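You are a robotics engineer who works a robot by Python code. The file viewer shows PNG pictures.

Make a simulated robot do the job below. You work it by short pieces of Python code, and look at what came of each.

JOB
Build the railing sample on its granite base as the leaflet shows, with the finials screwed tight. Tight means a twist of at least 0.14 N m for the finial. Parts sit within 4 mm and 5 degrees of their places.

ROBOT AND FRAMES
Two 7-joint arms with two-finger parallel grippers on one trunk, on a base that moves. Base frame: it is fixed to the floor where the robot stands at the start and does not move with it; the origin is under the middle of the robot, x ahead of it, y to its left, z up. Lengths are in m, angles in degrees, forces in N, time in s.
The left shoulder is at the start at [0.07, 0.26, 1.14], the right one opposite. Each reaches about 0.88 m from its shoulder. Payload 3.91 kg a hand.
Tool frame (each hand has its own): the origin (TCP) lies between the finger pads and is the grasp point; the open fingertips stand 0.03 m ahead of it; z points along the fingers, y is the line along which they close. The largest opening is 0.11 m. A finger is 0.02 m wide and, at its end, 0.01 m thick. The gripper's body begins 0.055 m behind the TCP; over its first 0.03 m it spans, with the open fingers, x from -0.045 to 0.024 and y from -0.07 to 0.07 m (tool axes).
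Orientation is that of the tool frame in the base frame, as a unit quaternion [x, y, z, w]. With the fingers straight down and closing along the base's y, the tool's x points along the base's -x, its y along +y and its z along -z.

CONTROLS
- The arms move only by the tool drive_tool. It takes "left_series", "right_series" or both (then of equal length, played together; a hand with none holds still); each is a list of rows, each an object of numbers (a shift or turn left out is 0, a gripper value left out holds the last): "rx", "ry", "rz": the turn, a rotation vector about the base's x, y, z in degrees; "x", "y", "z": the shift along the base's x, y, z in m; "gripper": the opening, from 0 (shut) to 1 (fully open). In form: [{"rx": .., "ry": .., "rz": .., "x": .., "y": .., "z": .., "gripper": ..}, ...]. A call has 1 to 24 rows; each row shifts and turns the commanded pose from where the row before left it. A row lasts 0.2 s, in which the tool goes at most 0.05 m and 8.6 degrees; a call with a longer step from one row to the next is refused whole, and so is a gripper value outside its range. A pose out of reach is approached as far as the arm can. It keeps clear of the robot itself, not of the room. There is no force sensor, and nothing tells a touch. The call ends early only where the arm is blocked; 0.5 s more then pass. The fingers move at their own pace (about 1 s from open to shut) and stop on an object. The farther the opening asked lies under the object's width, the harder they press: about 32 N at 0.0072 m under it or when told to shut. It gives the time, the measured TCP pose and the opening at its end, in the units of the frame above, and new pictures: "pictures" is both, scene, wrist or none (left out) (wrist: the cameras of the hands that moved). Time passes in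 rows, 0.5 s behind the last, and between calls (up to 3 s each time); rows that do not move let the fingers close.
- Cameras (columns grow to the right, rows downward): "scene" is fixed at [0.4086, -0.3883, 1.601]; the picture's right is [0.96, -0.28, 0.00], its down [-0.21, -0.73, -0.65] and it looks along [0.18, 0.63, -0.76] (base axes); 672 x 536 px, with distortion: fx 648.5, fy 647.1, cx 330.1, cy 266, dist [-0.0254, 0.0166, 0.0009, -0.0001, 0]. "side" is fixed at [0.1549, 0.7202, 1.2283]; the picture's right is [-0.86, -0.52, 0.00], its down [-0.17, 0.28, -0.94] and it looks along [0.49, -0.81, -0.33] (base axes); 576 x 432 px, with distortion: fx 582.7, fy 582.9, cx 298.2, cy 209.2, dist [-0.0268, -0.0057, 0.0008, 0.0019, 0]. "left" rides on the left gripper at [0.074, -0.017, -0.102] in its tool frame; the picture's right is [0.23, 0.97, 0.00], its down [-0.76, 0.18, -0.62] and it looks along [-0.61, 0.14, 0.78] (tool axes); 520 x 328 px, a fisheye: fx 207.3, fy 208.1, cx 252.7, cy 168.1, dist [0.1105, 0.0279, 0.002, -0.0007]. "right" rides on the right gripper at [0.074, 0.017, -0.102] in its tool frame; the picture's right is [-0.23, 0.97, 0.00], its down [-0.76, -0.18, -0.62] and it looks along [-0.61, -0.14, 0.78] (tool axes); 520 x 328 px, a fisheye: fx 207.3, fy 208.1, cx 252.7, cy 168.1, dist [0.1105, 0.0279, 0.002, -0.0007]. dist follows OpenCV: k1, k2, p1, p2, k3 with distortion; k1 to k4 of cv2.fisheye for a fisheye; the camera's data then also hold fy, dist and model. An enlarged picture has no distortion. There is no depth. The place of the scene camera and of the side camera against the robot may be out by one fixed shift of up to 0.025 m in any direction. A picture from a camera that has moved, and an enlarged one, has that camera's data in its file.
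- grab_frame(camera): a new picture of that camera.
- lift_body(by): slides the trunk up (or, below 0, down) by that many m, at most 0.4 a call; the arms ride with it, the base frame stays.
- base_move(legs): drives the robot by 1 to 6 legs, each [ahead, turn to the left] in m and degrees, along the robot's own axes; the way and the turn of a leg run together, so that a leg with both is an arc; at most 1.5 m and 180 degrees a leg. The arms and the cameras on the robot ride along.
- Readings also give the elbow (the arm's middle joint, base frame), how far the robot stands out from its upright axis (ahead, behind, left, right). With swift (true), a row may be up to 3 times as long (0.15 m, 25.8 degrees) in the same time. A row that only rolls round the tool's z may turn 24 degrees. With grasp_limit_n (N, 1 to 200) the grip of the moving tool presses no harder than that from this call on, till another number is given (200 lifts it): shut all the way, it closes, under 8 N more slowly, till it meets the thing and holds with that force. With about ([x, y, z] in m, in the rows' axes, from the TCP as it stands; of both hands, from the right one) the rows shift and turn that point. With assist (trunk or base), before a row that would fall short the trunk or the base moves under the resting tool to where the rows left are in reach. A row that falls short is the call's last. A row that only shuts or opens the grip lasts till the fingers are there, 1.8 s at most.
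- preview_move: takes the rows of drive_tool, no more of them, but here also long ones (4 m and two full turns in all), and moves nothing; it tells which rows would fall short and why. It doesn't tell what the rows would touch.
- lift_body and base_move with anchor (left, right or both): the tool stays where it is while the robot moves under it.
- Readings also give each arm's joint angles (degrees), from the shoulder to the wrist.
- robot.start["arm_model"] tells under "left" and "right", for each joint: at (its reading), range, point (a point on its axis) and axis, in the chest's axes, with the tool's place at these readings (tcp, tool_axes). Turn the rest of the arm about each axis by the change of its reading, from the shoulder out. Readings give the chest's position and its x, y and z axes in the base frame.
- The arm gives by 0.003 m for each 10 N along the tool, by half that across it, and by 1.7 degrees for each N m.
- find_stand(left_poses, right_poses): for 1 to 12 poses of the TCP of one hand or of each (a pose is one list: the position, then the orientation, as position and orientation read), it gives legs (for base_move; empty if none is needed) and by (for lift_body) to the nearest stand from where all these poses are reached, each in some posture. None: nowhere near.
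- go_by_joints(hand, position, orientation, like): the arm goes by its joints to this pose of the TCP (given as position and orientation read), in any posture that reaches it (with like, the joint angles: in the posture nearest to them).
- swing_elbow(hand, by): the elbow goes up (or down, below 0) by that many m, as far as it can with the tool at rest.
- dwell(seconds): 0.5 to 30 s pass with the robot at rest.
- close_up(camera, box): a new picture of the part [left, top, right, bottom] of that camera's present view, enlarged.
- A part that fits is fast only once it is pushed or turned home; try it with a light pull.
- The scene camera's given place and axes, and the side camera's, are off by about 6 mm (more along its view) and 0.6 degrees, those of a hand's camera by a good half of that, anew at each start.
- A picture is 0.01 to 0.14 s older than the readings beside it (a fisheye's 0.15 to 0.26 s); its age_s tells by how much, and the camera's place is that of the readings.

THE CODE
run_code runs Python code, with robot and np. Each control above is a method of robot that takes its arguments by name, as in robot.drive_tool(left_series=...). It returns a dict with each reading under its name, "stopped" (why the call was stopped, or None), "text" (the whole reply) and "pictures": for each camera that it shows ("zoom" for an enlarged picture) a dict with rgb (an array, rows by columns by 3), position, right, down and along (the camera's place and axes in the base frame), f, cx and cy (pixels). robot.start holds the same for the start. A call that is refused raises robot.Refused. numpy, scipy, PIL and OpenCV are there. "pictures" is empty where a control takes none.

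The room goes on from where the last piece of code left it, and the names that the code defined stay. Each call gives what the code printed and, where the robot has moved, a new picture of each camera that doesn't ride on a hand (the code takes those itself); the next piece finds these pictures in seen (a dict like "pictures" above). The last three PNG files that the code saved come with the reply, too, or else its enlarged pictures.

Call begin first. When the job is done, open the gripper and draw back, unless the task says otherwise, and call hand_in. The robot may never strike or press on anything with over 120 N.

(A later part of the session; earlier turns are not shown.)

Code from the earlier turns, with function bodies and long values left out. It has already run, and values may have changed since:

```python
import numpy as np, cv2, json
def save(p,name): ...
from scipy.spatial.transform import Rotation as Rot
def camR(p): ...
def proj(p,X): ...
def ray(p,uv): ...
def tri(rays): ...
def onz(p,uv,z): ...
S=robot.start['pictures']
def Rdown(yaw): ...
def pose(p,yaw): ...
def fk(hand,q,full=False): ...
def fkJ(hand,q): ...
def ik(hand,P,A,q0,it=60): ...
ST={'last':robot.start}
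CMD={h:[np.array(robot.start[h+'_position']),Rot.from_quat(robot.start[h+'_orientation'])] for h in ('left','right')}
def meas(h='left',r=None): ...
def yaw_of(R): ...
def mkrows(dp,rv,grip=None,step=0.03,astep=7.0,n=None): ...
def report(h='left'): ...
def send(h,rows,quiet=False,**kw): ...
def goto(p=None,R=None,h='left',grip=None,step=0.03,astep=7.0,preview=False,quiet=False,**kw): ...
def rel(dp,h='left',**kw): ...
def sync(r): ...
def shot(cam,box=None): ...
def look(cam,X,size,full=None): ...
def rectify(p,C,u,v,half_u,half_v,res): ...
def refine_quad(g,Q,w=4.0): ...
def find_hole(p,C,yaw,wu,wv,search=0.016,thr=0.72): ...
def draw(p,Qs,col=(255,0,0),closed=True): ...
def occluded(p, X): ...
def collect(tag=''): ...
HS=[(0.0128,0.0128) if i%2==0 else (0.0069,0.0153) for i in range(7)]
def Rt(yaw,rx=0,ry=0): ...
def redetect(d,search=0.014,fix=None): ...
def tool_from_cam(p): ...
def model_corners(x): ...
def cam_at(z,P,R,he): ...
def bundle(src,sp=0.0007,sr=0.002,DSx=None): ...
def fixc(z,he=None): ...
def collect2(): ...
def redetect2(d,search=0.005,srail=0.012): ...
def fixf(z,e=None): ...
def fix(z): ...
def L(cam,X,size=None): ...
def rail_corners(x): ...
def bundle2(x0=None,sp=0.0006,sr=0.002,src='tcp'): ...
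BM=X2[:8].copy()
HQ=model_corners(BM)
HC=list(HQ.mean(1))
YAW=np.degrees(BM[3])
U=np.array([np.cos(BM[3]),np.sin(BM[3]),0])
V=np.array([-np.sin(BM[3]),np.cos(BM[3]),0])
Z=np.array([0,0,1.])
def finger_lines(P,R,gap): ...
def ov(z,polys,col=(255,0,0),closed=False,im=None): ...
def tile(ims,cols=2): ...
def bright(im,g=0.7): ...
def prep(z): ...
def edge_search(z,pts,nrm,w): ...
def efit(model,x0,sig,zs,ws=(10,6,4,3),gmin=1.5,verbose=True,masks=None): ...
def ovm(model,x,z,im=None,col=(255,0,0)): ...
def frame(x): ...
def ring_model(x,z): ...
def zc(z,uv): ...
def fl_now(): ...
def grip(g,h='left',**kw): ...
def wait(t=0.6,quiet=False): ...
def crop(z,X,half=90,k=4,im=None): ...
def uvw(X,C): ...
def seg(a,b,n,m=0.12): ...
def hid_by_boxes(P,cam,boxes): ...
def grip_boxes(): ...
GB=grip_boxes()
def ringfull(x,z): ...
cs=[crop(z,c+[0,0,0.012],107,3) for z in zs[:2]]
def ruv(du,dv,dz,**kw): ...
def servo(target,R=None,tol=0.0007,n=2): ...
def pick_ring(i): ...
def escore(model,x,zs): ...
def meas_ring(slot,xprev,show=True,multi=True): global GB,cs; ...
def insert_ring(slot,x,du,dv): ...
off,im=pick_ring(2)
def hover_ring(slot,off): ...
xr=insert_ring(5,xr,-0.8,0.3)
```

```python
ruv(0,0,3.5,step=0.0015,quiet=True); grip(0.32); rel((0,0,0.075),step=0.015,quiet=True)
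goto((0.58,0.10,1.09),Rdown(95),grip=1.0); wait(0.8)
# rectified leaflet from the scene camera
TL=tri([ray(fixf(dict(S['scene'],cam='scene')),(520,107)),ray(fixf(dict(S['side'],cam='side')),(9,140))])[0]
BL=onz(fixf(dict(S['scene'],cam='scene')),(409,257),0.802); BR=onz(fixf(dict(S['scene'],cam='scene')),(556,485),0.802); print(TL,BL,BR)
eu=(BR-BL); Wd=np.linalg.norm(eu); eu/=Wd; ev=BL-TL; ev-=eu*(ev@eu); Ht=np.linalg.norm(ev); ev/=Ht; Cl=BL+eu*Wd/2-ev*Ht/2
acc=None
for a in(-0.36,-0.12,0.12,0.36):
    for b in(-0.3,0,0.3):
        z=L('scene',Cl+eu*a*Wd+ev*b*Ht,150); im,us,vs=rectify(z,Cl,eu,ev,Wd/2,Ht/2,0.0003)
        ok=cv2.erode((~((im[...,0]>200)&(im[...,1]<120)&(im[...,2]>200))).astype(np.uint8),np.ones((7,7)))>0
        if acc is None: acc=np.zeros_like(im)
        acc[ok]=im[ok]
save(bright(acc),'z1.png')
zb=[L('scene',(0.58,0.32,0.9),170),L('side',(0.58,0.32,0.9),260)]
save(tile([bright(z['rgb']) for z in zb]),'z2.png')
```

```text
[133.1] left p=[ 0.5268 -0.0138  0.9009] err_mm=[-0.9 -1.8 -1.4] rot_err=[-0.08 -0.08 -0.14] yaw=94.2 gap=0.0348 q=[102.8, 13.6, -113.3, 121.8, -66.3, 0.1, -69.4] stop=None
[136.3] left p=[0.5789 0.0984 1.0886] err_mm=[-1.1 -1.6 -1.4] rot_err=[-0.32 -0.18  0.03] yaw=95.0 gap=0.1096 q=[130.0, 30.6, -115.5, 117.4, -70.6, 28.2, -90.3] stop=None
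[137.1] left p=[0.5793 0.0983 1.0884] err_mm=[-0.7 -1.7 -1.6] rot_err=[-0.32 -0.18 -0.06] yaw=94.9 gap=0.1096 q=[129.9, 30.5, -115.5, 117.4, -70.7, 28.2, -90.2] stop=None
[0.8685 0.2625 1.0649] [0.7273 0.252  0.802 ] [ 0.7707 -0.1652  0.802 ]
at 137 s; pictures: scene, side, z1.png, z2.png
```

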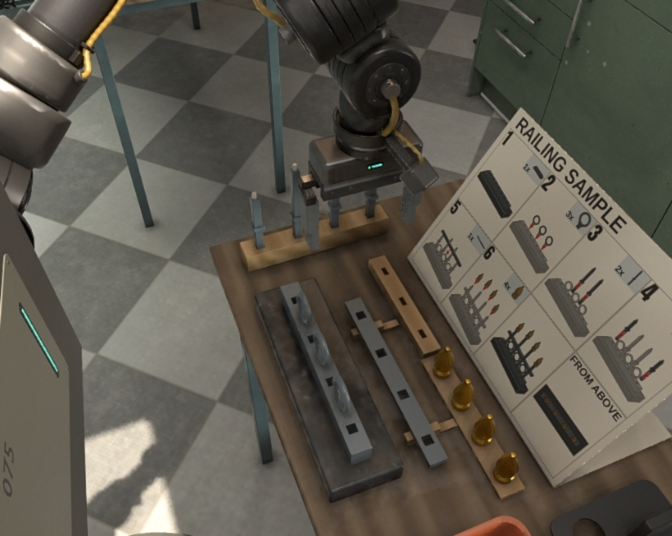

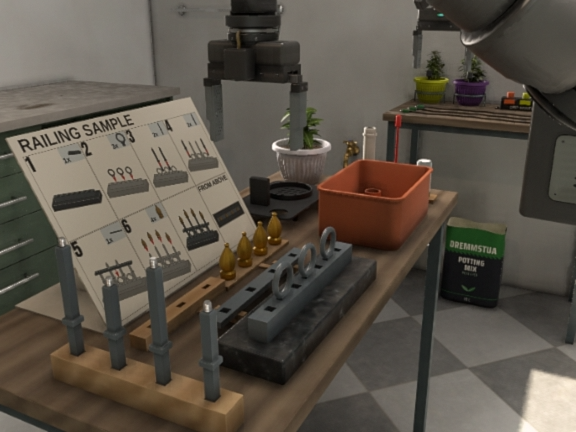

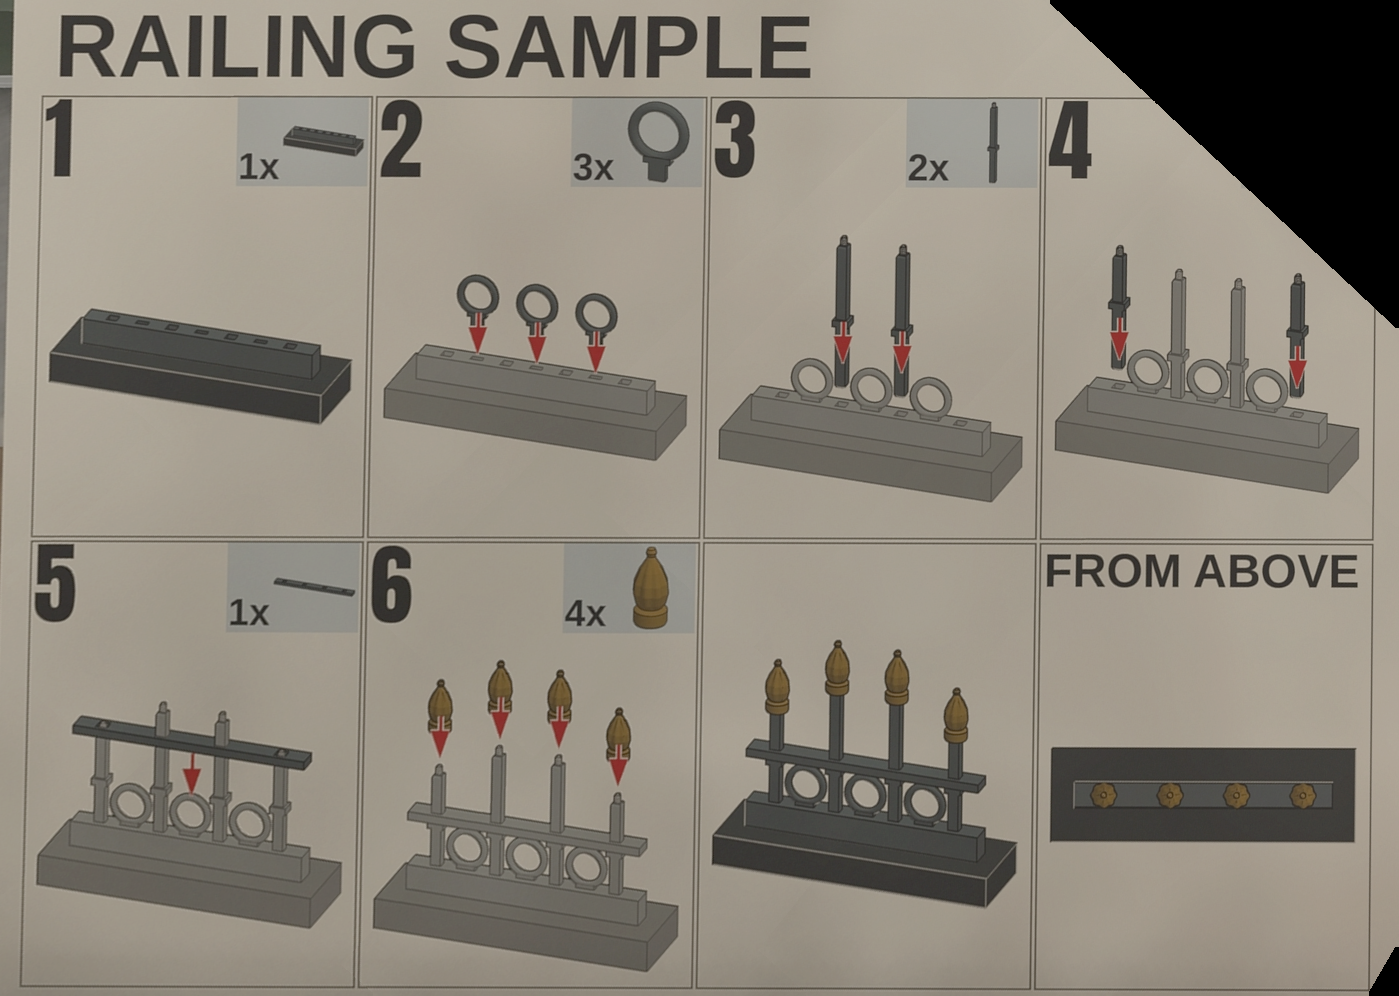

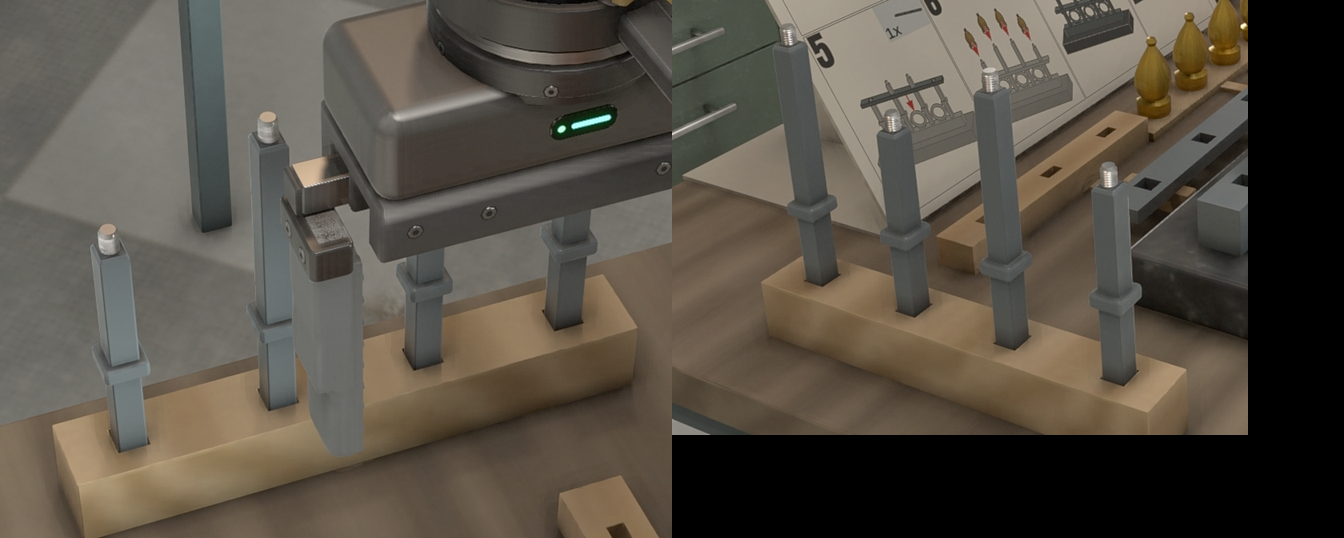

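```python
goto((0.59,0.30,1.12),Rdown(95.5)); wait(0.8)
tops=[tri([ray(zb[0],(107,229)),ray(zb[1],(1108-672,166))])[0],tri([ray(zb[0],(267,117)),ray(zb[1],(991-672,71))])[0]]
print(tops)
dv_=(tops[1]-tops[0]); dv_[2]=0
tops+= [tops[0]+2*dv_,tops[1]+2*dv_]
ZB=[]
for t in tops:
    c=np.r_[t[:2],(t[2]+0.83)/2]
    ZB.append([L('scene',c,125),L('side',c,200),L('left',c)])
save(tile([bright(z['rgb']) for z in ZB[1]+ZB[2]],3),'z1.png')
```

```text
[139.1] left p=[0.588  0.3005 1.1185] err_mm=[-2.   0.5 -1.5] rot_err=[-0.07 -0.25 -0.07] yaw=95.4 gap=0.1096 q=[143.6, 48.3, -135.1, 105.9, -80.1, 30.9, -127.2] stop=None
[139.9] left p=[0.588  0.3003 1.1184] err_mm=[-2.   0.3 -1.6] rot_err=[ 0.09 -0.24 -0.07] yaw=95.4 gap=0.1096 q=[143.5, 48.2, -135.1, 105.9, -80.1, 30.9, -127.1] stop=None
[array([0.4888, 0.3128, 0.95  ]), array([0.5529, 0.3187, 0.9851])]
at 140 s; pictures: scene, side
```

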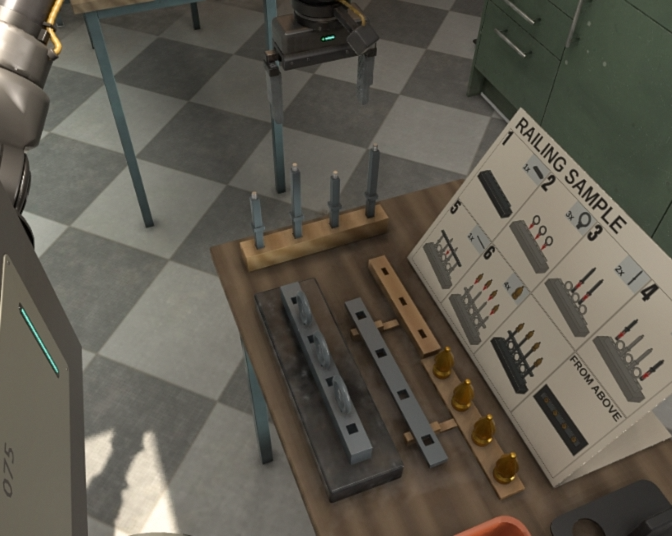

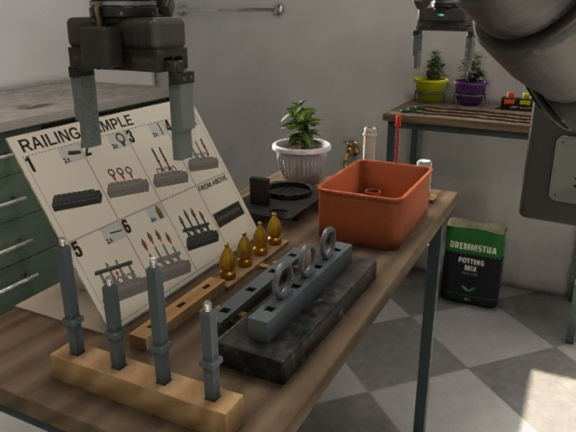

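```python
save(tile([bright(z['rgb']) for z in ZB[1][:2]+ZB[2][:2]],2),'z1.png')
save(tile([bright(z[2]['rgb']) for z in ZB],2),'z2.png')
```

```text
at 140 s; pictures: z1.png, z2.png
```

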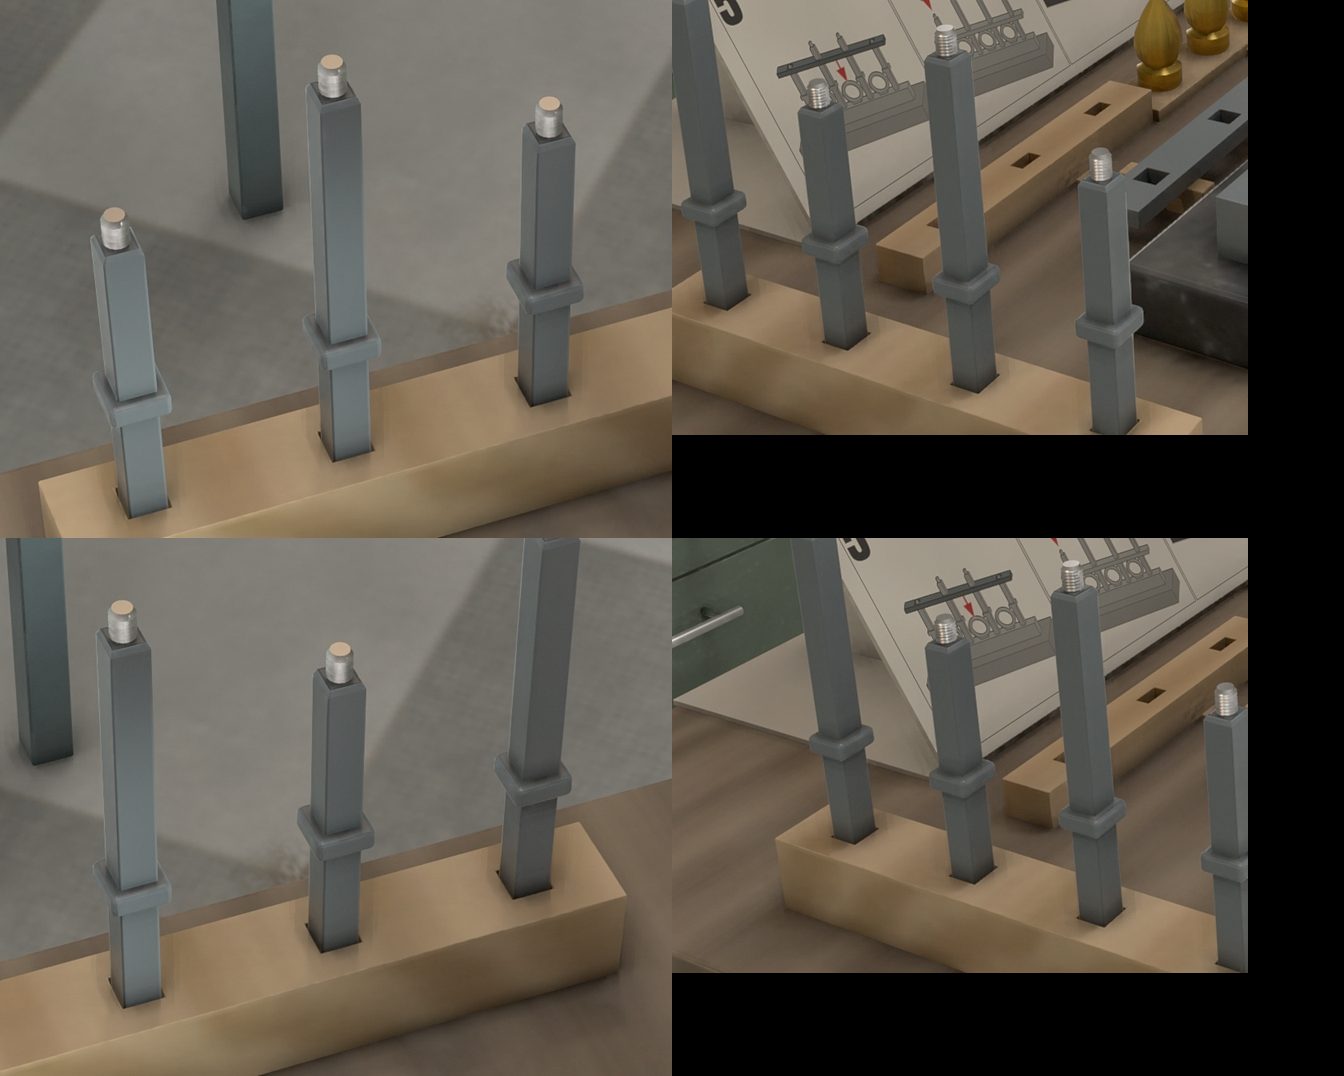

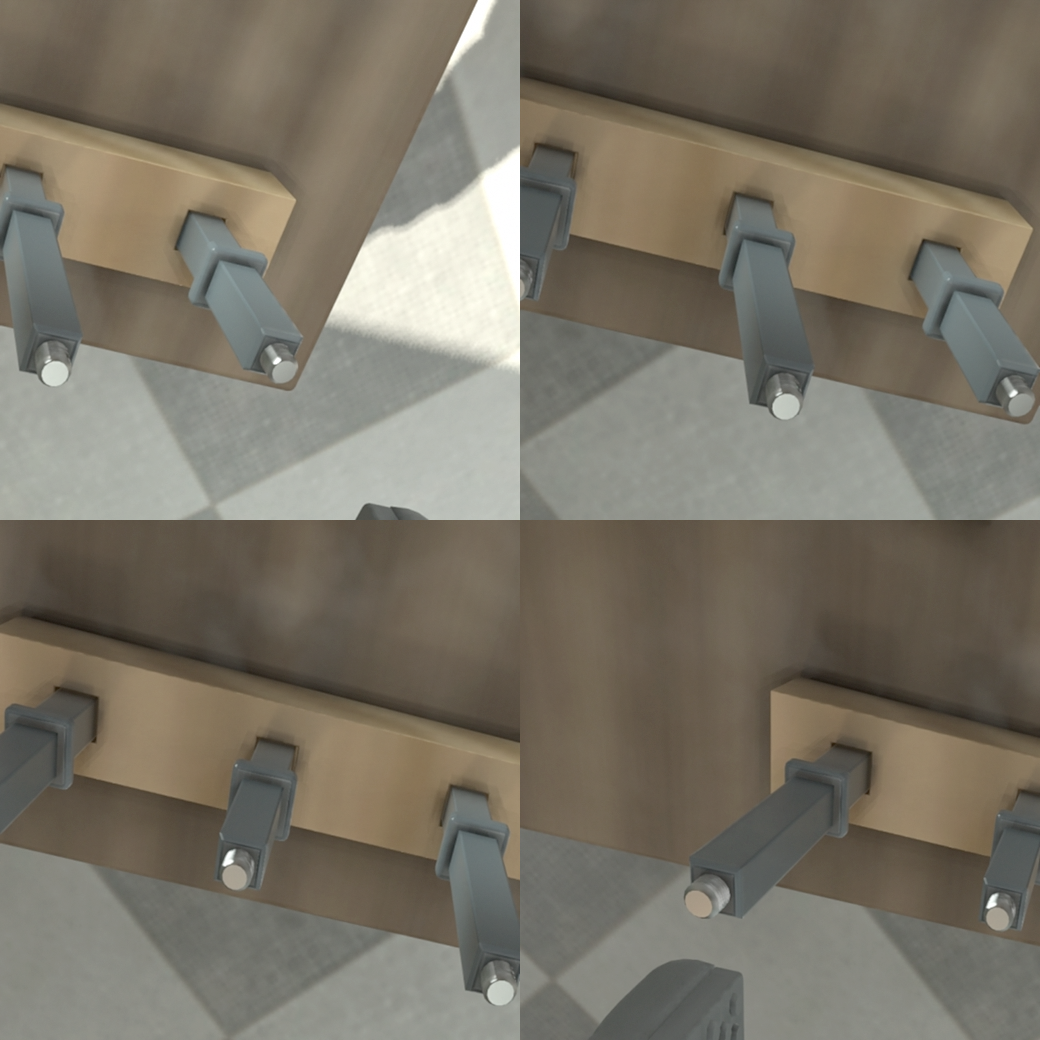

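```python
BARP={}
def bar_model_f(ranges,occl=False,stud=True,near=True):
    def model(x,z):
        A=frame(x); a=x[6]; cl=A.T@(z['position']-x[:3]); Ps=[];Ts=[]
        cor=np.array([(1,1),(1,-1),(-1,-1),(-1,1)])*a/2
        ang=np.array([np.cross(-cl[:2],c-cl[:2])/np.dot(-cl[:2],c-cl[:2]) for c in cor])
        ids=[np.argmin(ang),np.argmax(ang)]
        k=np.argmax(cor@cl[:2])
        if near and k not in ids: ids.append(k)
        else: ids.append(ids[0])
        for k in ids:
            for (t0,t1,n) in ranges:
                p,t=seg((*cor[k],t0),(*cor[k],t1),n,0.03); Ps.append(p);Ts.append(t)
        if stud:
            ph=np.radians(np.arange(0,360,20.)); Ps.append(np.c_[x[7]*np.cos(ph),x[7]*np.sin(ph),0*ph]); Ts.append(np.c_[-np.sin(ph),np.cos(ph),0*ph])
        P=x[:3]+np.vstack(Ps)@A.T; T=np.vstack(Ts)@A.T
        return P,T,(hid_by_boxes(P,z['position'],GB) if occl else np.ones(len(P),bool))
    return model
BARS=[]
for i,t in enumerate(tops):
    Lc=t[2]-0.872
    m=bar_model_f([(-0.015,-Lc+0.006,16),(-Lc-0.022,-Lc-0.04,6)])
    x=efit(m,np.r_[t,0,0,np.radians(5.5),0.012,0.003],[.003]*3+[.02,.02,.04,.0005,.0005],ZB[i][:2],ws=(12,7,4,3)); BARS.append(x)
    print(x[:3],np.degrees(x[3:6]),x[6:]*1000)
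    if i==1: save(tile([ovm(m,x,z) for z in ZB[i]]),'z1.png')
def zon(z,uv,xy):
    o,d=ray(z,uv); t=(np.array(xy)-o[:2])@d[:2]/(d[:2]@d[:2]); return round(float(o[2]+t*d[2]),4)
x=BARS[1]; A=frame(x)
def cxy(a,s1,s2): return (x[:3]+A@np.array([s1*a/2,s2*a/2,0]))[:2]
print('scene: shoulder',zon(ZB[1][0],(323,106),cxy(.012,-1,-1)),'collar top',zon(ZB[1][0],(330,345),cxy(.012,-1,-1)),'collar bottom',zon(ZB[1][0],(327,369),cxy(.018,-1,-1)),'holder top',zon(ZB[1][0],(336,461),cxy(.013,-1,-1)))
print('side: collar top',zon(ZB[1][1],(966-672,282),cxy(.012,-1,1)),'collar bottom',zon(ZB[1][1],(968-672,304),cxy(.018,-1,1)),'holder top',zon(ZB[1][1],(979-672,393),cxy(.013,-1,1)))
```

```text
fit n [81, 81] med px [0.19, 0.2]
[0.4889 0.3125 0.9506] [-0.0664 -0.0452  5.6564] [12.103   2.9264]
  fit n [83, 80] med px [0.48, 0.13]
[0.5534 0.319  0.9854] [-0.039  -0.0878  6.6095] [11.7641  2.9194]
  fit n [82, 67] med px [0.14, 0.18]
[0.618  0.3255 0.9505] [-0.0394 -0.0506  3.7219] [11.8758  2.9217]
  fit n [83, 73] med px [0.15, 0.18]
[0.6826 0.332  0.9855] [-0.0555 -0.026   3.2227] [11.8427  2.8956]
scene: shoulder 0.9761 collar top 0.8844 collar bottom 0.8783 holder top 0.8355
side: collar top 0.8848 collar bottom 0.8778 holder top 0.8357
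at 140 s; pictures: z1.png
```

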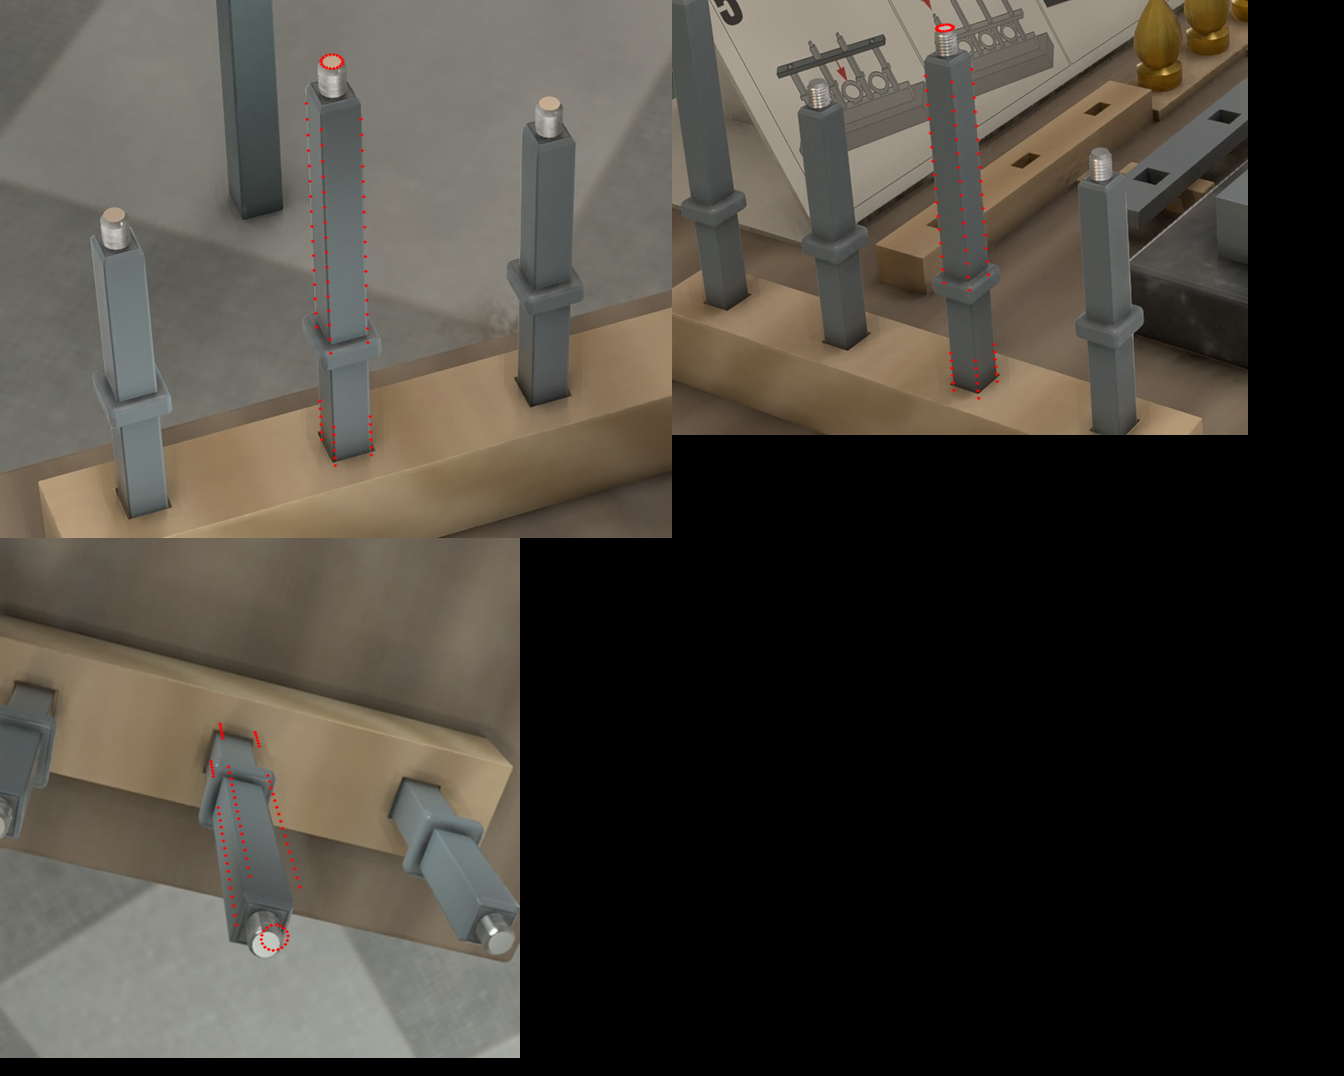

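```python
def prev(path):
    p,R=CMD['left']; rows=[]
    for q,Rq in path:
        Rq=Rq or R; rows+=mkrows(np.array(q)-p,np.degrees((Rq*R.inv()).as_rotvec()),n=max(1,24//len(path))); p,R=np.array(q),Rq
    t=robot.preview_move(left_series=rows)['text']; print(t); return 'would fall short' not in t
for b in BARS: prev([((b[0],b[1],1.09),None),((b[0],b[1],b[2]-0.02),None),((b[0],b[1],b[2]+0.11),None)])
def bar_in_hand_cam(x,rng,occl=True,show=None):
    global GB; GB=grip_boxes()
    m=bar_model_f(rng,occl=occl); z=L('left',x[:3]+[0,0,-0.02],100); best=None
    for du in(-1.5,0,1.5):
        for dv in(-2,0,2):
            x1=x.copy(); x1[:3]+=(du*U+dv*V)/1000; x1[3:8]=[0,0,np.radians(5.75),0.0119,0.0029]
            y=efit(m,x1,[.003,.003,.0005,0,0,0,0,0],[z],ws=(14,8,4,3),verbose=False); sc=escore(m,y,[z])
            if best is None or sc>best[0]: best=(sc,y)
    y=best[1]; d=uvw(y[:3],meas()[0]); print('score',round(best[0],2),'bar top rel. TCP (u,v,z)',d)
    save(ovm(m,y,z,ov(z,fl_now(),(0,255,0),im=bright(z['rgb']))),'z1.png')
    return d
b=BARS[1]
goto((b[0]+0.001,b[1]+0.001,1.06),Rdown(95.6),grip=0.36,quiet=True); goto((b[0]+0.001,b[1]+0.001,b[2]+0.01),step=0.015,quiet=True); wait(0.8)
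d=bar_in_hand_cam(b,[(-0.013,-0.08,20)])
```

```text
every row is in reach
every row is in reach
every row is in reach
every row is in reach
[143.4] left p=[0.5548 0.3191 0.9943] err_mm=[ 0.4 -0.9 -1.1] rot_err=[-0.4  -0.1  -0.17] yaw=95.4 gap=0.0394 q=[132.8, 58.4, -138.0, 116.4, -71.6, 14.6, -122.5] stop=None
score 0.74 bar top rel. TCP (u,v,z) [-0.7   0.73 -8.78]
at 143 s; pictures: scene, side, z1.png
```

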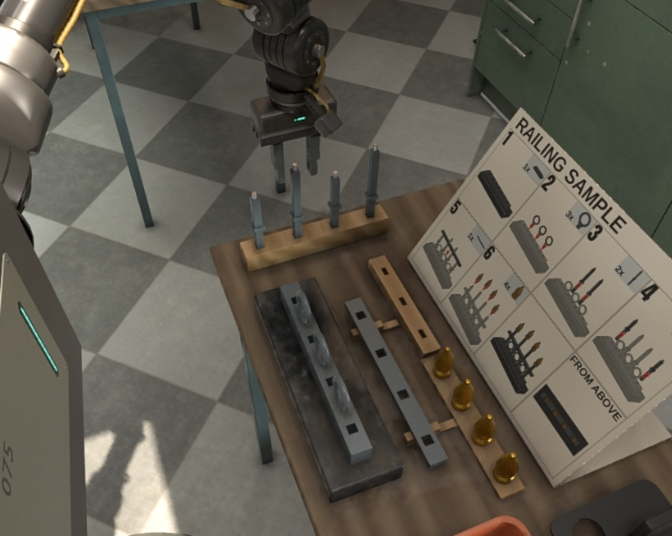

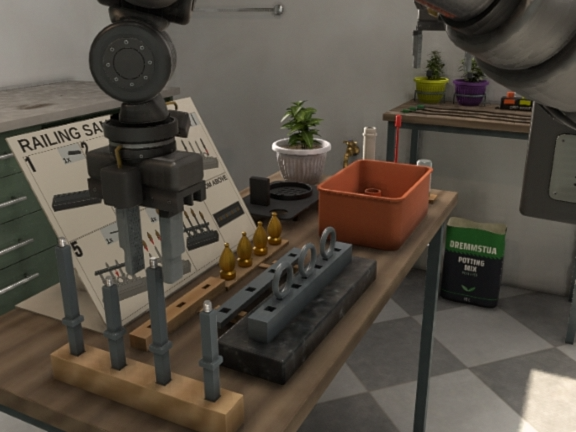

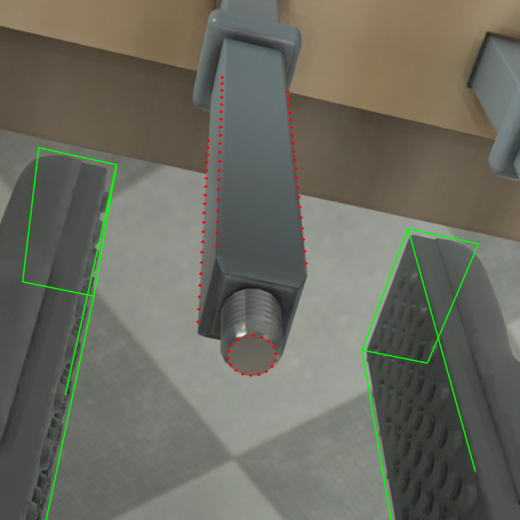

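```python
ruv(d[0]-0.35,d[1],-29,step=0.01,quiet=True); wait(0.6)
d=bar_in_hand_cam(b,[(-0.013,-0.08,20)])
if abs(d[0]-0.35)>0.4: ruv(d[0]-0.35,0,0,quiet=True); wait(0.5)
grip(0,grasp_limit_n=32); wait(0.5); Pg=meas()[0].copy(); Cg=CMD['left'][0].copy()
assert 0.009<ST['last']['left_finger_gap']<0.0135
rel((0,0,0.012),step=0.003); rel((0,0,0.033),step=0.005); wait(0.5)
c=np.r_[b[:2],0.86]; zs=[L('scene',c,112),L('side',c,130)]; save(tile([bright(z['rgb']) for z in zs]),'z2.png')
```

```text
[144.9] left p=[0.5534 0.3208 0.9653] err_mm=[ 0.1  0.1 -1.1] rot_err=[-0.4  -0.1  -0.17] yaw=95.4 gap=0.0394 q=[126.6, 60.3, -134.5, 116.3, -71.6, 10.4, -122.9] stop=None
score 0.82 bar top rel. TCP (u,v,z) [ 1.36 -0.85 20.04]
[146.1] left p=[0.5544 0.3211 0.9661] err_mm=[ 0.1  0.3 -0.3] rot_err=[-0.4  -0.1  -0.17] yaw=95.4 gap=0.0394 q=[126.5, 60.3, -134.5, 116.1, -71.6, 10.5, -123.1] stop=None
[146.9] left p=[0.5546 0.3211 0.966 ] err_mm=[ 0.3  0.3 -0.4] rot_err=[-0.4  -0.1  -0.17] yaw=95.4 gap=0.0116 q=[126.5, 60.2, -134.5, 116.1, -71.6, 10.5, -123.1] stop=None
[147.4] left p=[0.5545 0.3211 0.966 ] err_mm=[ 0.2  0.3 -0.4] rot_err=[-0.4  -0.1  -0.17] yaw=95.4 gap=0.0116 q=[126.5, 60.2, -134.5, 116.1, -71.6, 10.5, -123.1] stop=None
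[148.6] left p=[0.5537 0.3202 0.978 ] err_mm=[-0.6 -0.6 -0.4] rot_err=[-0.49 -0.02 -0.17] yaw=95.4 gap=0.0116 q=[128.0, 60.3, -133.8, 116.4, -73.1, 11.9, -122.9] stop=None
[150.4] left p=[0.554  0.3205 1.0093] err_mm=[-0.3 -0.3 -2.1] rot_err=[-0.4  -0.1  -0.17] yaw=95.4 gap=0.0116 q=[132.0, 60.0, -132.2, 116.1, -77.0, 15.7, -123.3] stop=None
[150.9] left p=[0.5541 0.3204 1.0091] err_mm=[-0.2 -0.4 -2.3] rot_err=[-0.49 -0.02 -0.17] yaw=95.4 gap=0.0116 q=[131.9, 60.0, -132.2, 116.1, -77.0, 15.7, -123.3] stop=None
at 151 s; pictures: scene, side, z1.png, z2.png
```

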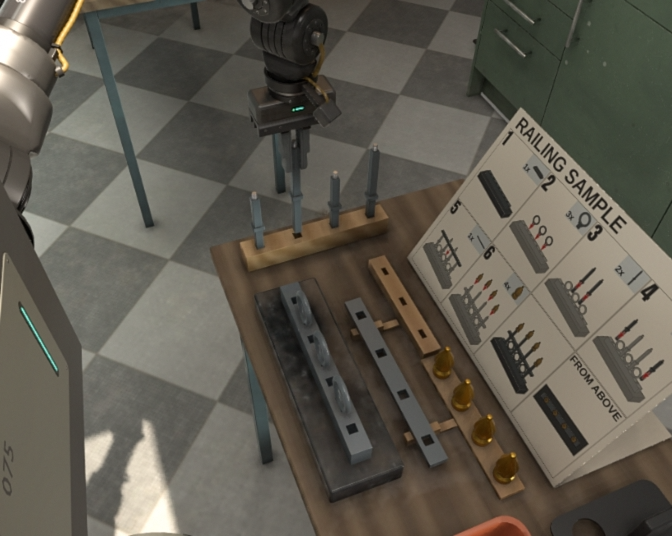

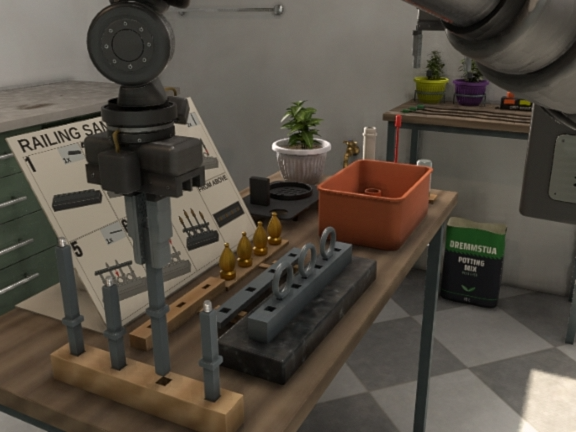

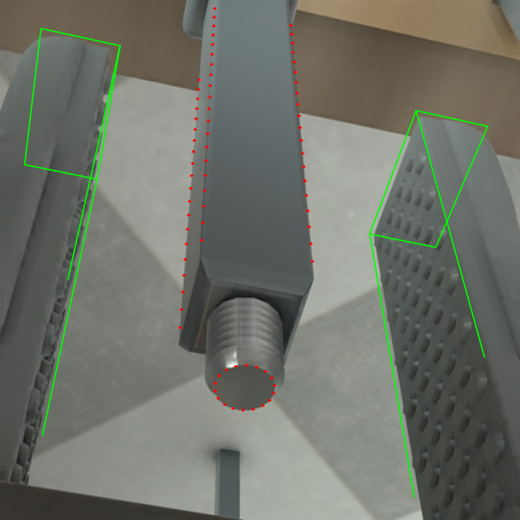

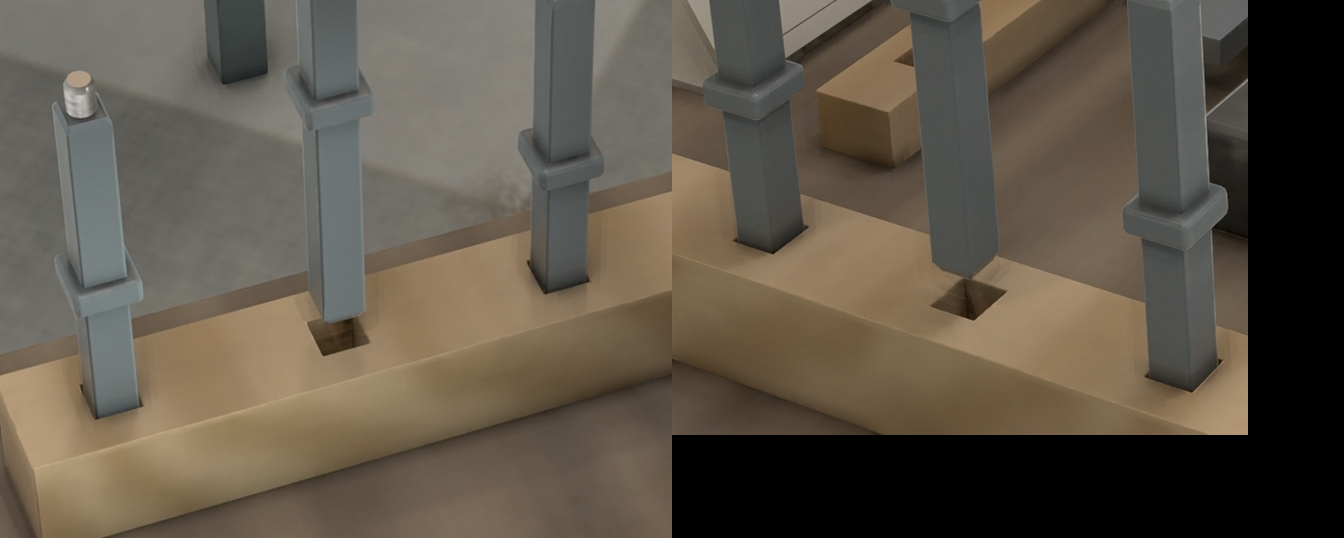

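```python
A_=tri([ray(zs[0],(364,312)),ray(zs[1],(999-672,250))]); print('corner',A_)
xyb=b[:2]
print('straight end z', zon(zs[0],(326,321),cxy(.012,-1,-1)), zon(zs[1],(968-672,274),cxy(.012,-1,1)),'collar top',zon(zs[0],(317,102),cxy(.012,-1,-1)),'tcp',meas()[0])
def ring_spheres():
    out=[]
    for s in(1,3,5):
        al=np.radians(np.arange(0,360,8.)); out.append(HC[s]+0.025*Z+0.021*(np.sin(al)[:,None]*V+np.cos(al)[:,None]*Z))
    return np.vstack(out)
RS=ring_spheres(); PLACED=[]
def hid_static(P,cam):
    d=cam-P; d/=np.linalg.norm(d,axis=1)[:,None]; w=RS[None]-P[:,None]; t=(w*d[:,None]).sum(2); dist=np.linalg.norm(w-t[...,None]*d[:,None],axis=2)
    vis=~((dist<0.0052)&(t>0)).any(1); Rb=Rot.from_rotvec([0,0,BM[3]])
    bx=[(HC[k],Rb,(-.0072,-.0072,0),(.0072,.0072,h)) for k,h in PLACED]+[(HC[k],Rb,(-.0105,-.0105,.041),(.0105,.0105,.052)) for k,h in PLACED]
    return vis&(P[:,2]>BM[2]+0.001)&hid_by_boxes(P,cam,bx)
def foot_model(x,z):
    # origin: centre of the lower end of the straight part
    A=frame(x); a=x[6]; cl=A.T@(z['position']-x[:3]); Ps=[];Ts=[]
    cor=np.array([(1,1),(1,-1),(-1,-1),(-1,1)])*a/2
    ang=np.array([np.cross(-cl[:2],c-cl[:2])/np.dot(-cl[:2],c-cl[:2]) for c in cor]); k=np.argmax(cor@cl[:2])
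    ids=[np.argmin(ang),np.argmax(ang),k]
    for j in ids:
        for t0,t1,n in[(0.001,0.058,20),(0.082,x[7],10)]:
            p,t=seg((*cor[j],t0),(*cor[j],t1),n,0.03); Ps.append(p);Ts.append(t)
    for j in ids[:2]:
        p,t=seg((*cor[j],0),(*cor[k],0),6,0.2); Ps.append(p);Ts.append(t)
    P=x[:3]+np.vstack(Ps)@A.T; T=np.vstack(Ts)@A.T
    key=(id(z),tuple(np.round(x[:3],3)))
    if key not in VC: VC[key]=hid_by_boxes(P,z['position'],GB)&hid_static(P,z['position'])
    return P,T,VC[key]
VC={}
def meas_bar(hole,x,show=True,multi=True,sigz=.002):
    global GB,cs,VC,zs
    GB=grip_boxes(); VC={}; c=np.r_[x[:2],max(x[2],BM[2])+0.04]
    zs=[L('scene',c,112),L('side',c+[0,0,0.004],120)]; best=None
    for du,dv in ([(0,0),(1.2,0),(-1.2,0),(0,2),(0,-2)] if multi else [(0,0)]):
        x1=x.copy(); x1[:3]+=(du*U+dv*V)/1000; x1[5]=BM[3]
        y=efit(foot_model,x1,[.002,.002,sigz,.01,.01,.006,0,0],zs,ws=(9,5,3,3),gmin=0.7,verbose=False); sc=escore(foot_model,y,zs)
        if best is None or sc>best[0]: best=(sc,y)
    x=best[1]
    print('score',round(best[0],2),'foot',uvw(x[:3],HC[hole]),'ang',np.degrees(x[3:6]).round(2),'tcp',uvw(meas()[0],HC[hole]),'cmd',uvw(CMD['left'][0],HC[hole]))
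    if show:
        cs=[crop(z,c+[0,0,-0.012],160,2) for z in zs]; save(tile([ovm(foot_model,x,z,ov(z,[HQ[hole]],(0,255,0),True,bright(z['rgb']))) for z in cs]),'z2.png')
    return x
```

```text
corner (array([0.5557, 0.3102, 0.8467]), [np.float64(0.004631452717804938), np.float64(0.004631452717805237)])
straight end z 0.8479 0.8486 collar top 0.9281 tcp [0.5541 0.3204 1.0091]
at 151 s; pictures: none, as the robot has not moved
```

```python
FO=0.1608
goto((CMD['left'][0][0],CMD['left'][0][1],0.94+FO),quiet=True)
goto((HC[4][0]+0.001,HC[4][1]+0.0015,0.94+FO),Rdown(90+YAW-0.2),quiet=True); 
goto((HC[4][0]+0.001,HC[4][1]+0.0015,0.925+FO),step=0.005,quiet=True); wait(0.8)
xb_=meas_bar(4,np.r_[meas()[0]+[0,0,-FO],0,0,BM[3],0.0119,0.125])
```

```text
[156.5] left p=[0.5263 0.024  1.0839] err_mm=[ 0.2  0.5 -1.9] rot_err=[-0.08 -0.08 -0.08] yaw=94.4 gap=0.0116 q=[132.6, 21.2, -113.2, 126.2, -61.1, 27.9, -70.6] stop=None
score 0.78 foot [ 0.95  1.92 54.09] ang [ 0.48 -0.22  7.3 ] tcp [  1.35   1.86 217.38] cmd [  1.12   1.41 219.28]
at 156 s; pictures: scene, side, z2.png
```

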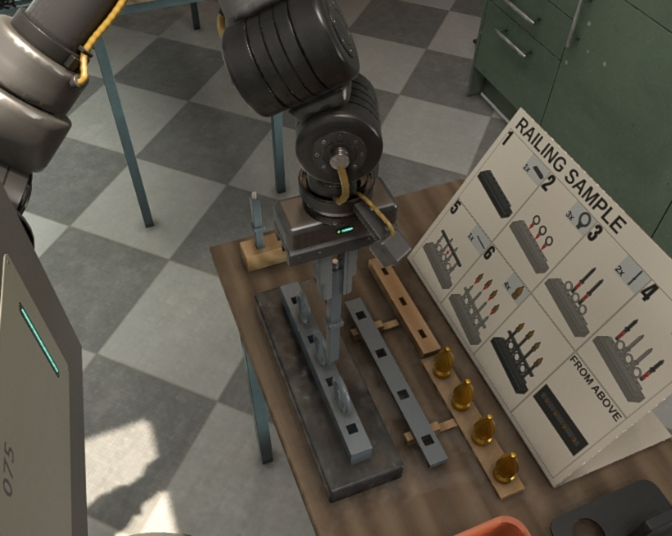

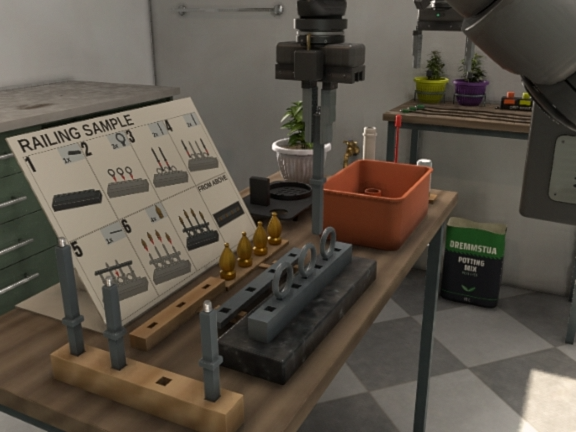

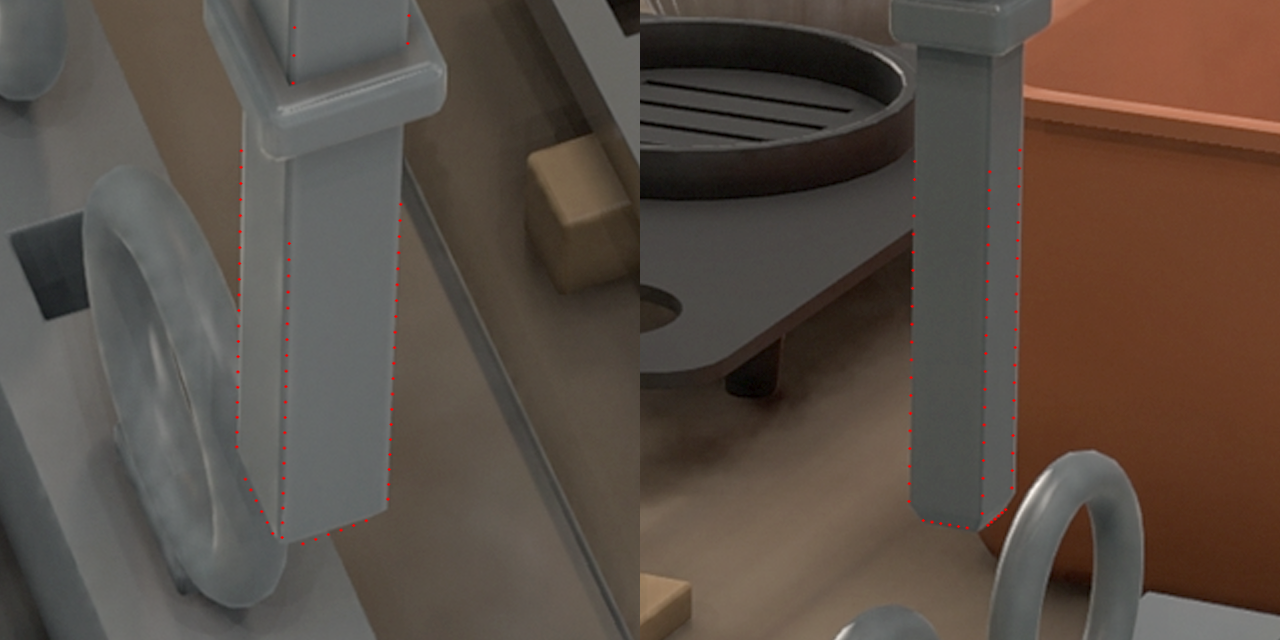

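```python
def foot_model(x,z):
    A=frame(x); a=x[6]; cl=A.T@(z['position']-x[:3]); Ps=[];Ts=[]
    cor=np.array([(1,1),(1,-1),(-1,-1),(-1,1)])*a/2
    ang=np.array([np.cross(-cl[:2],c-cl[:2])/np.dot(-cl[:2],c-cl[:2]) for c in cor]); k=np.argmax(cor@cl[:2])
    ids=[np.argmin(ang),np.argmax(ang)]
    for j in ids:
        for t0,t1,n in[(0.001,0.060,24),(0.092,x[7],10)]:
            p,t=seg((*cor[j],t0),(*cor[j],t1),n,0.03); Ps.append(p);Ts.append(t)
    if z['cam']=='scene':
        for j in ids:
            p,t=seg((*cor[j],0),(*cor[k],0),6,0.2); Ps.append(p);Ts.append(t)
    P=x[:3]+np.vstack(Ps)@A.T; T=np.vstack(Ts)@A.T
    key=(id(z),tuple(np.round(x[:3],3)))
    if key not in VC: VC[key]=hid_by_boxes(P,z['position'],GB)&hid_static(P,z['position'])
    return P,T,VC[key]
def meas_bar(hole,x,show=True,multi=True,sigz=.002):
    global GB,cs,VC,zs
    GB=grip_boxes(); VC={}; c=np.r_[x[:2],max(x[2],BM[2])+0.045]
    zs=[L('scene',c,112),L('side',c+[0,0,0.004],125)]; best=None
    for du,dv in ([(0,0),(1.2,0),(-1.2,0),(0,2),(0,-2)] if multi else [(0,0)]):
        x1=x.copy(); x1[:3]+=(du*U+dv*V)/1000; x1[5]=BM[3]; x1[6]=0.0118
        y=efit(foot_model,x1,[.002,.002,sigz,.01,.01,0,0.0002,0],zs,ws=(9,5,3,3),gmin=0.7,verbose=False); sc=escore(foot_model,y,zs)
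        if best is None or sc>best[0]: best=(sc,y)
    x=best[1]
    print('score',round(best[0],2),'foot',uvw(x[:3],HC[hole]),'ang',np.degrees(x[3:5]).round(2),'w',round(x[6]*1000,2),'tcp',uvw(meas()[0],HC[hole]),'cmd',uvw(CMD['left'][0],HC[hole]))
    if show:
        cs=[crop(z,c+[0,0,-0.012],160,2) for z in zs]; save(tile([ovm(foot_model,x,z,ov(z,[HQ[hole]],(0,255,0),True,bright(z['rgb']))) for z in cs]),'z2.png')
    return x
def bar_to(hole,x,h,straighten=True,step=0.005,lateral=True):
    # move so that the foot is centred at height h (mm) above the rail's top
    A=frame(x); dR=Rot.identity()
    if straighten:
        ax=np.cross(A[:,2],Z); dR=Rot.from_rotvec(ax)
    tgt=HC[hole]+h/1000*Z
    if not lateral: tgt=np.r_[x[:2],tgt[2]]
    Pn=tgt+dR.apply(CMD['left'][0]-x[:3])
    goto(Pn,dR*CMD['left'][1],step=step,quiet=True); wait(0.6)
    y=x.copy(); y[:3]=tgt
    if straighten: y[3:5]=0
    return y
xb_=meas_bar(4,xb_,False)
xb_=bar_to(4,xb_,25); xb_=meas_bar(4,xb_)
```

```text
score 0.9 foot [ 0.76  1.46 55.71] ang [ 0.25 -0.11] w 12.06 tcp [  1.35   1.86 217.38] cmd [  1.12   1.41 219.28]
[158.9] left p=[0.5253 0.0227 1.0536] err_mm=[-0.4 -0.1 -1.5] rot_err=[-0.31 -0.03  0.17] yaw=94.6 gap=0.0116 q=[128.7, 21.0, -114.2, 127.7, -60.3, 22.9, -69.6] stop=None
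score 0.9 foot [-0.59  0.24 26.56] ang [-0.23  0.13] w 12.06 tcp [  0.25   0.65 187.08] cmd [  0.68   0.67 188.57]
at 159 s; pictures: scene, side, z2.png
```

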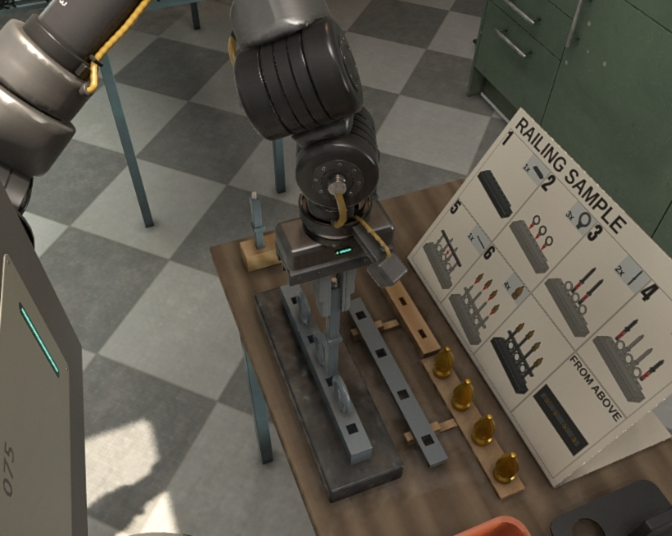

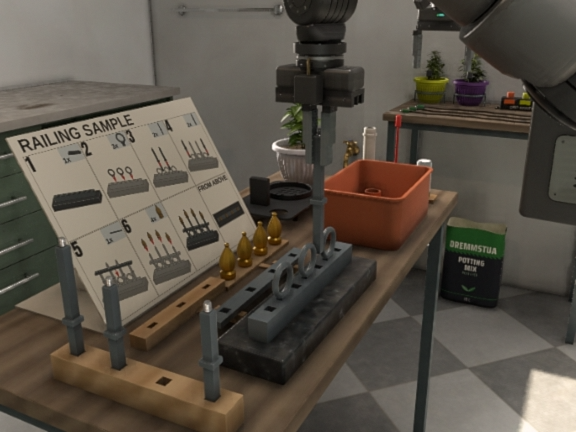

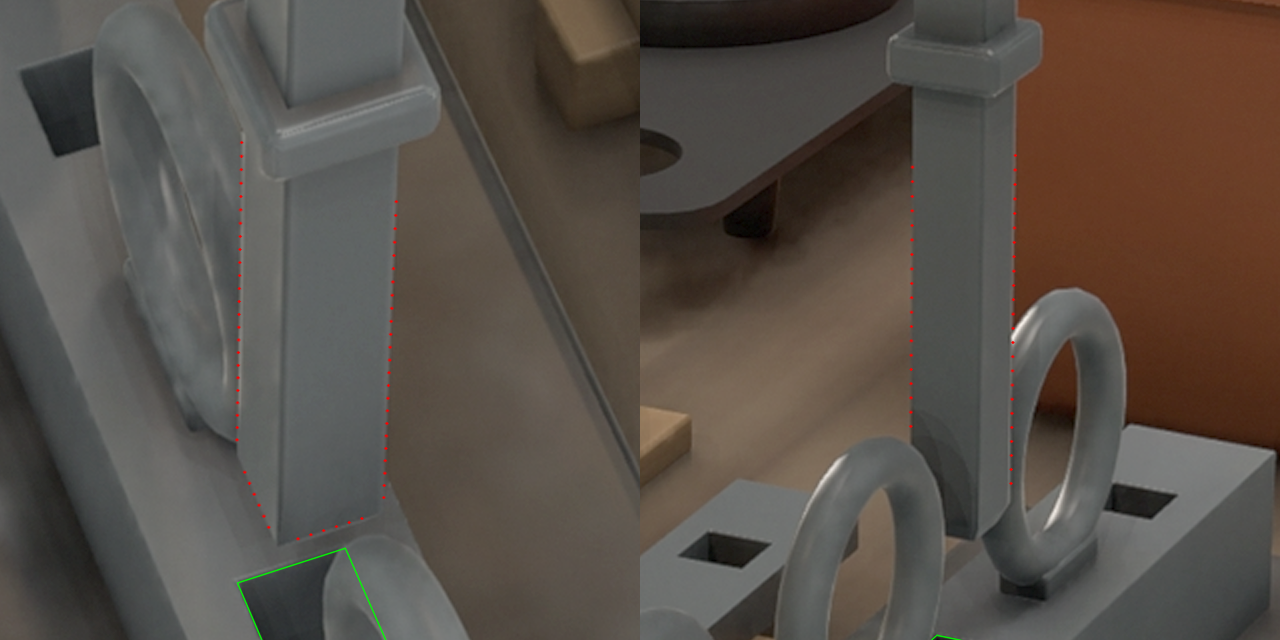

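```python
def check_base(ids=(0,2,4,6)):
    for cam in('scene','side'):
        out=[]
        for i in ids:
            z=L(cam,HC[i]); f=find_hole(z,HC[i],BM[3],*HS[i],search=0.004)
            if f and f[1]<0.6: out.append((i,uvw(np.mean([onz(z,q,BM[2]) for q in f[0]],0),HC[i])[:2].tolist()))
        print(cam,out)
check_base((0,6))
xb_=bar_to(4,xb_,4.5,straighten=False); xb_=meas_bar(4,xb_)
```

```text
scene [(6, [-0.0, 0.03])]
side [(0, [0.04, 0.22])]
[160.9] left p=[0.5254 0.0226 1.0309] err_mm=[-0.9  0.  -2.1] rot_err=[-0.31 -0.03  0.17] yaw=94.6 gap=0.0116 q=[125.6, 20.3, -115.1, 128.1, -60.0, 19.1, -69.2] stop=None
score 0.93 foot [-0.1  -0.97  2.72] ang [-0.16  0.1 ] w 12.06 tcp [  0.34   0.54 164.38] cmd [  1.27   0.44 166.51]
at 161 s; pictures: scene, side, z2.png
```

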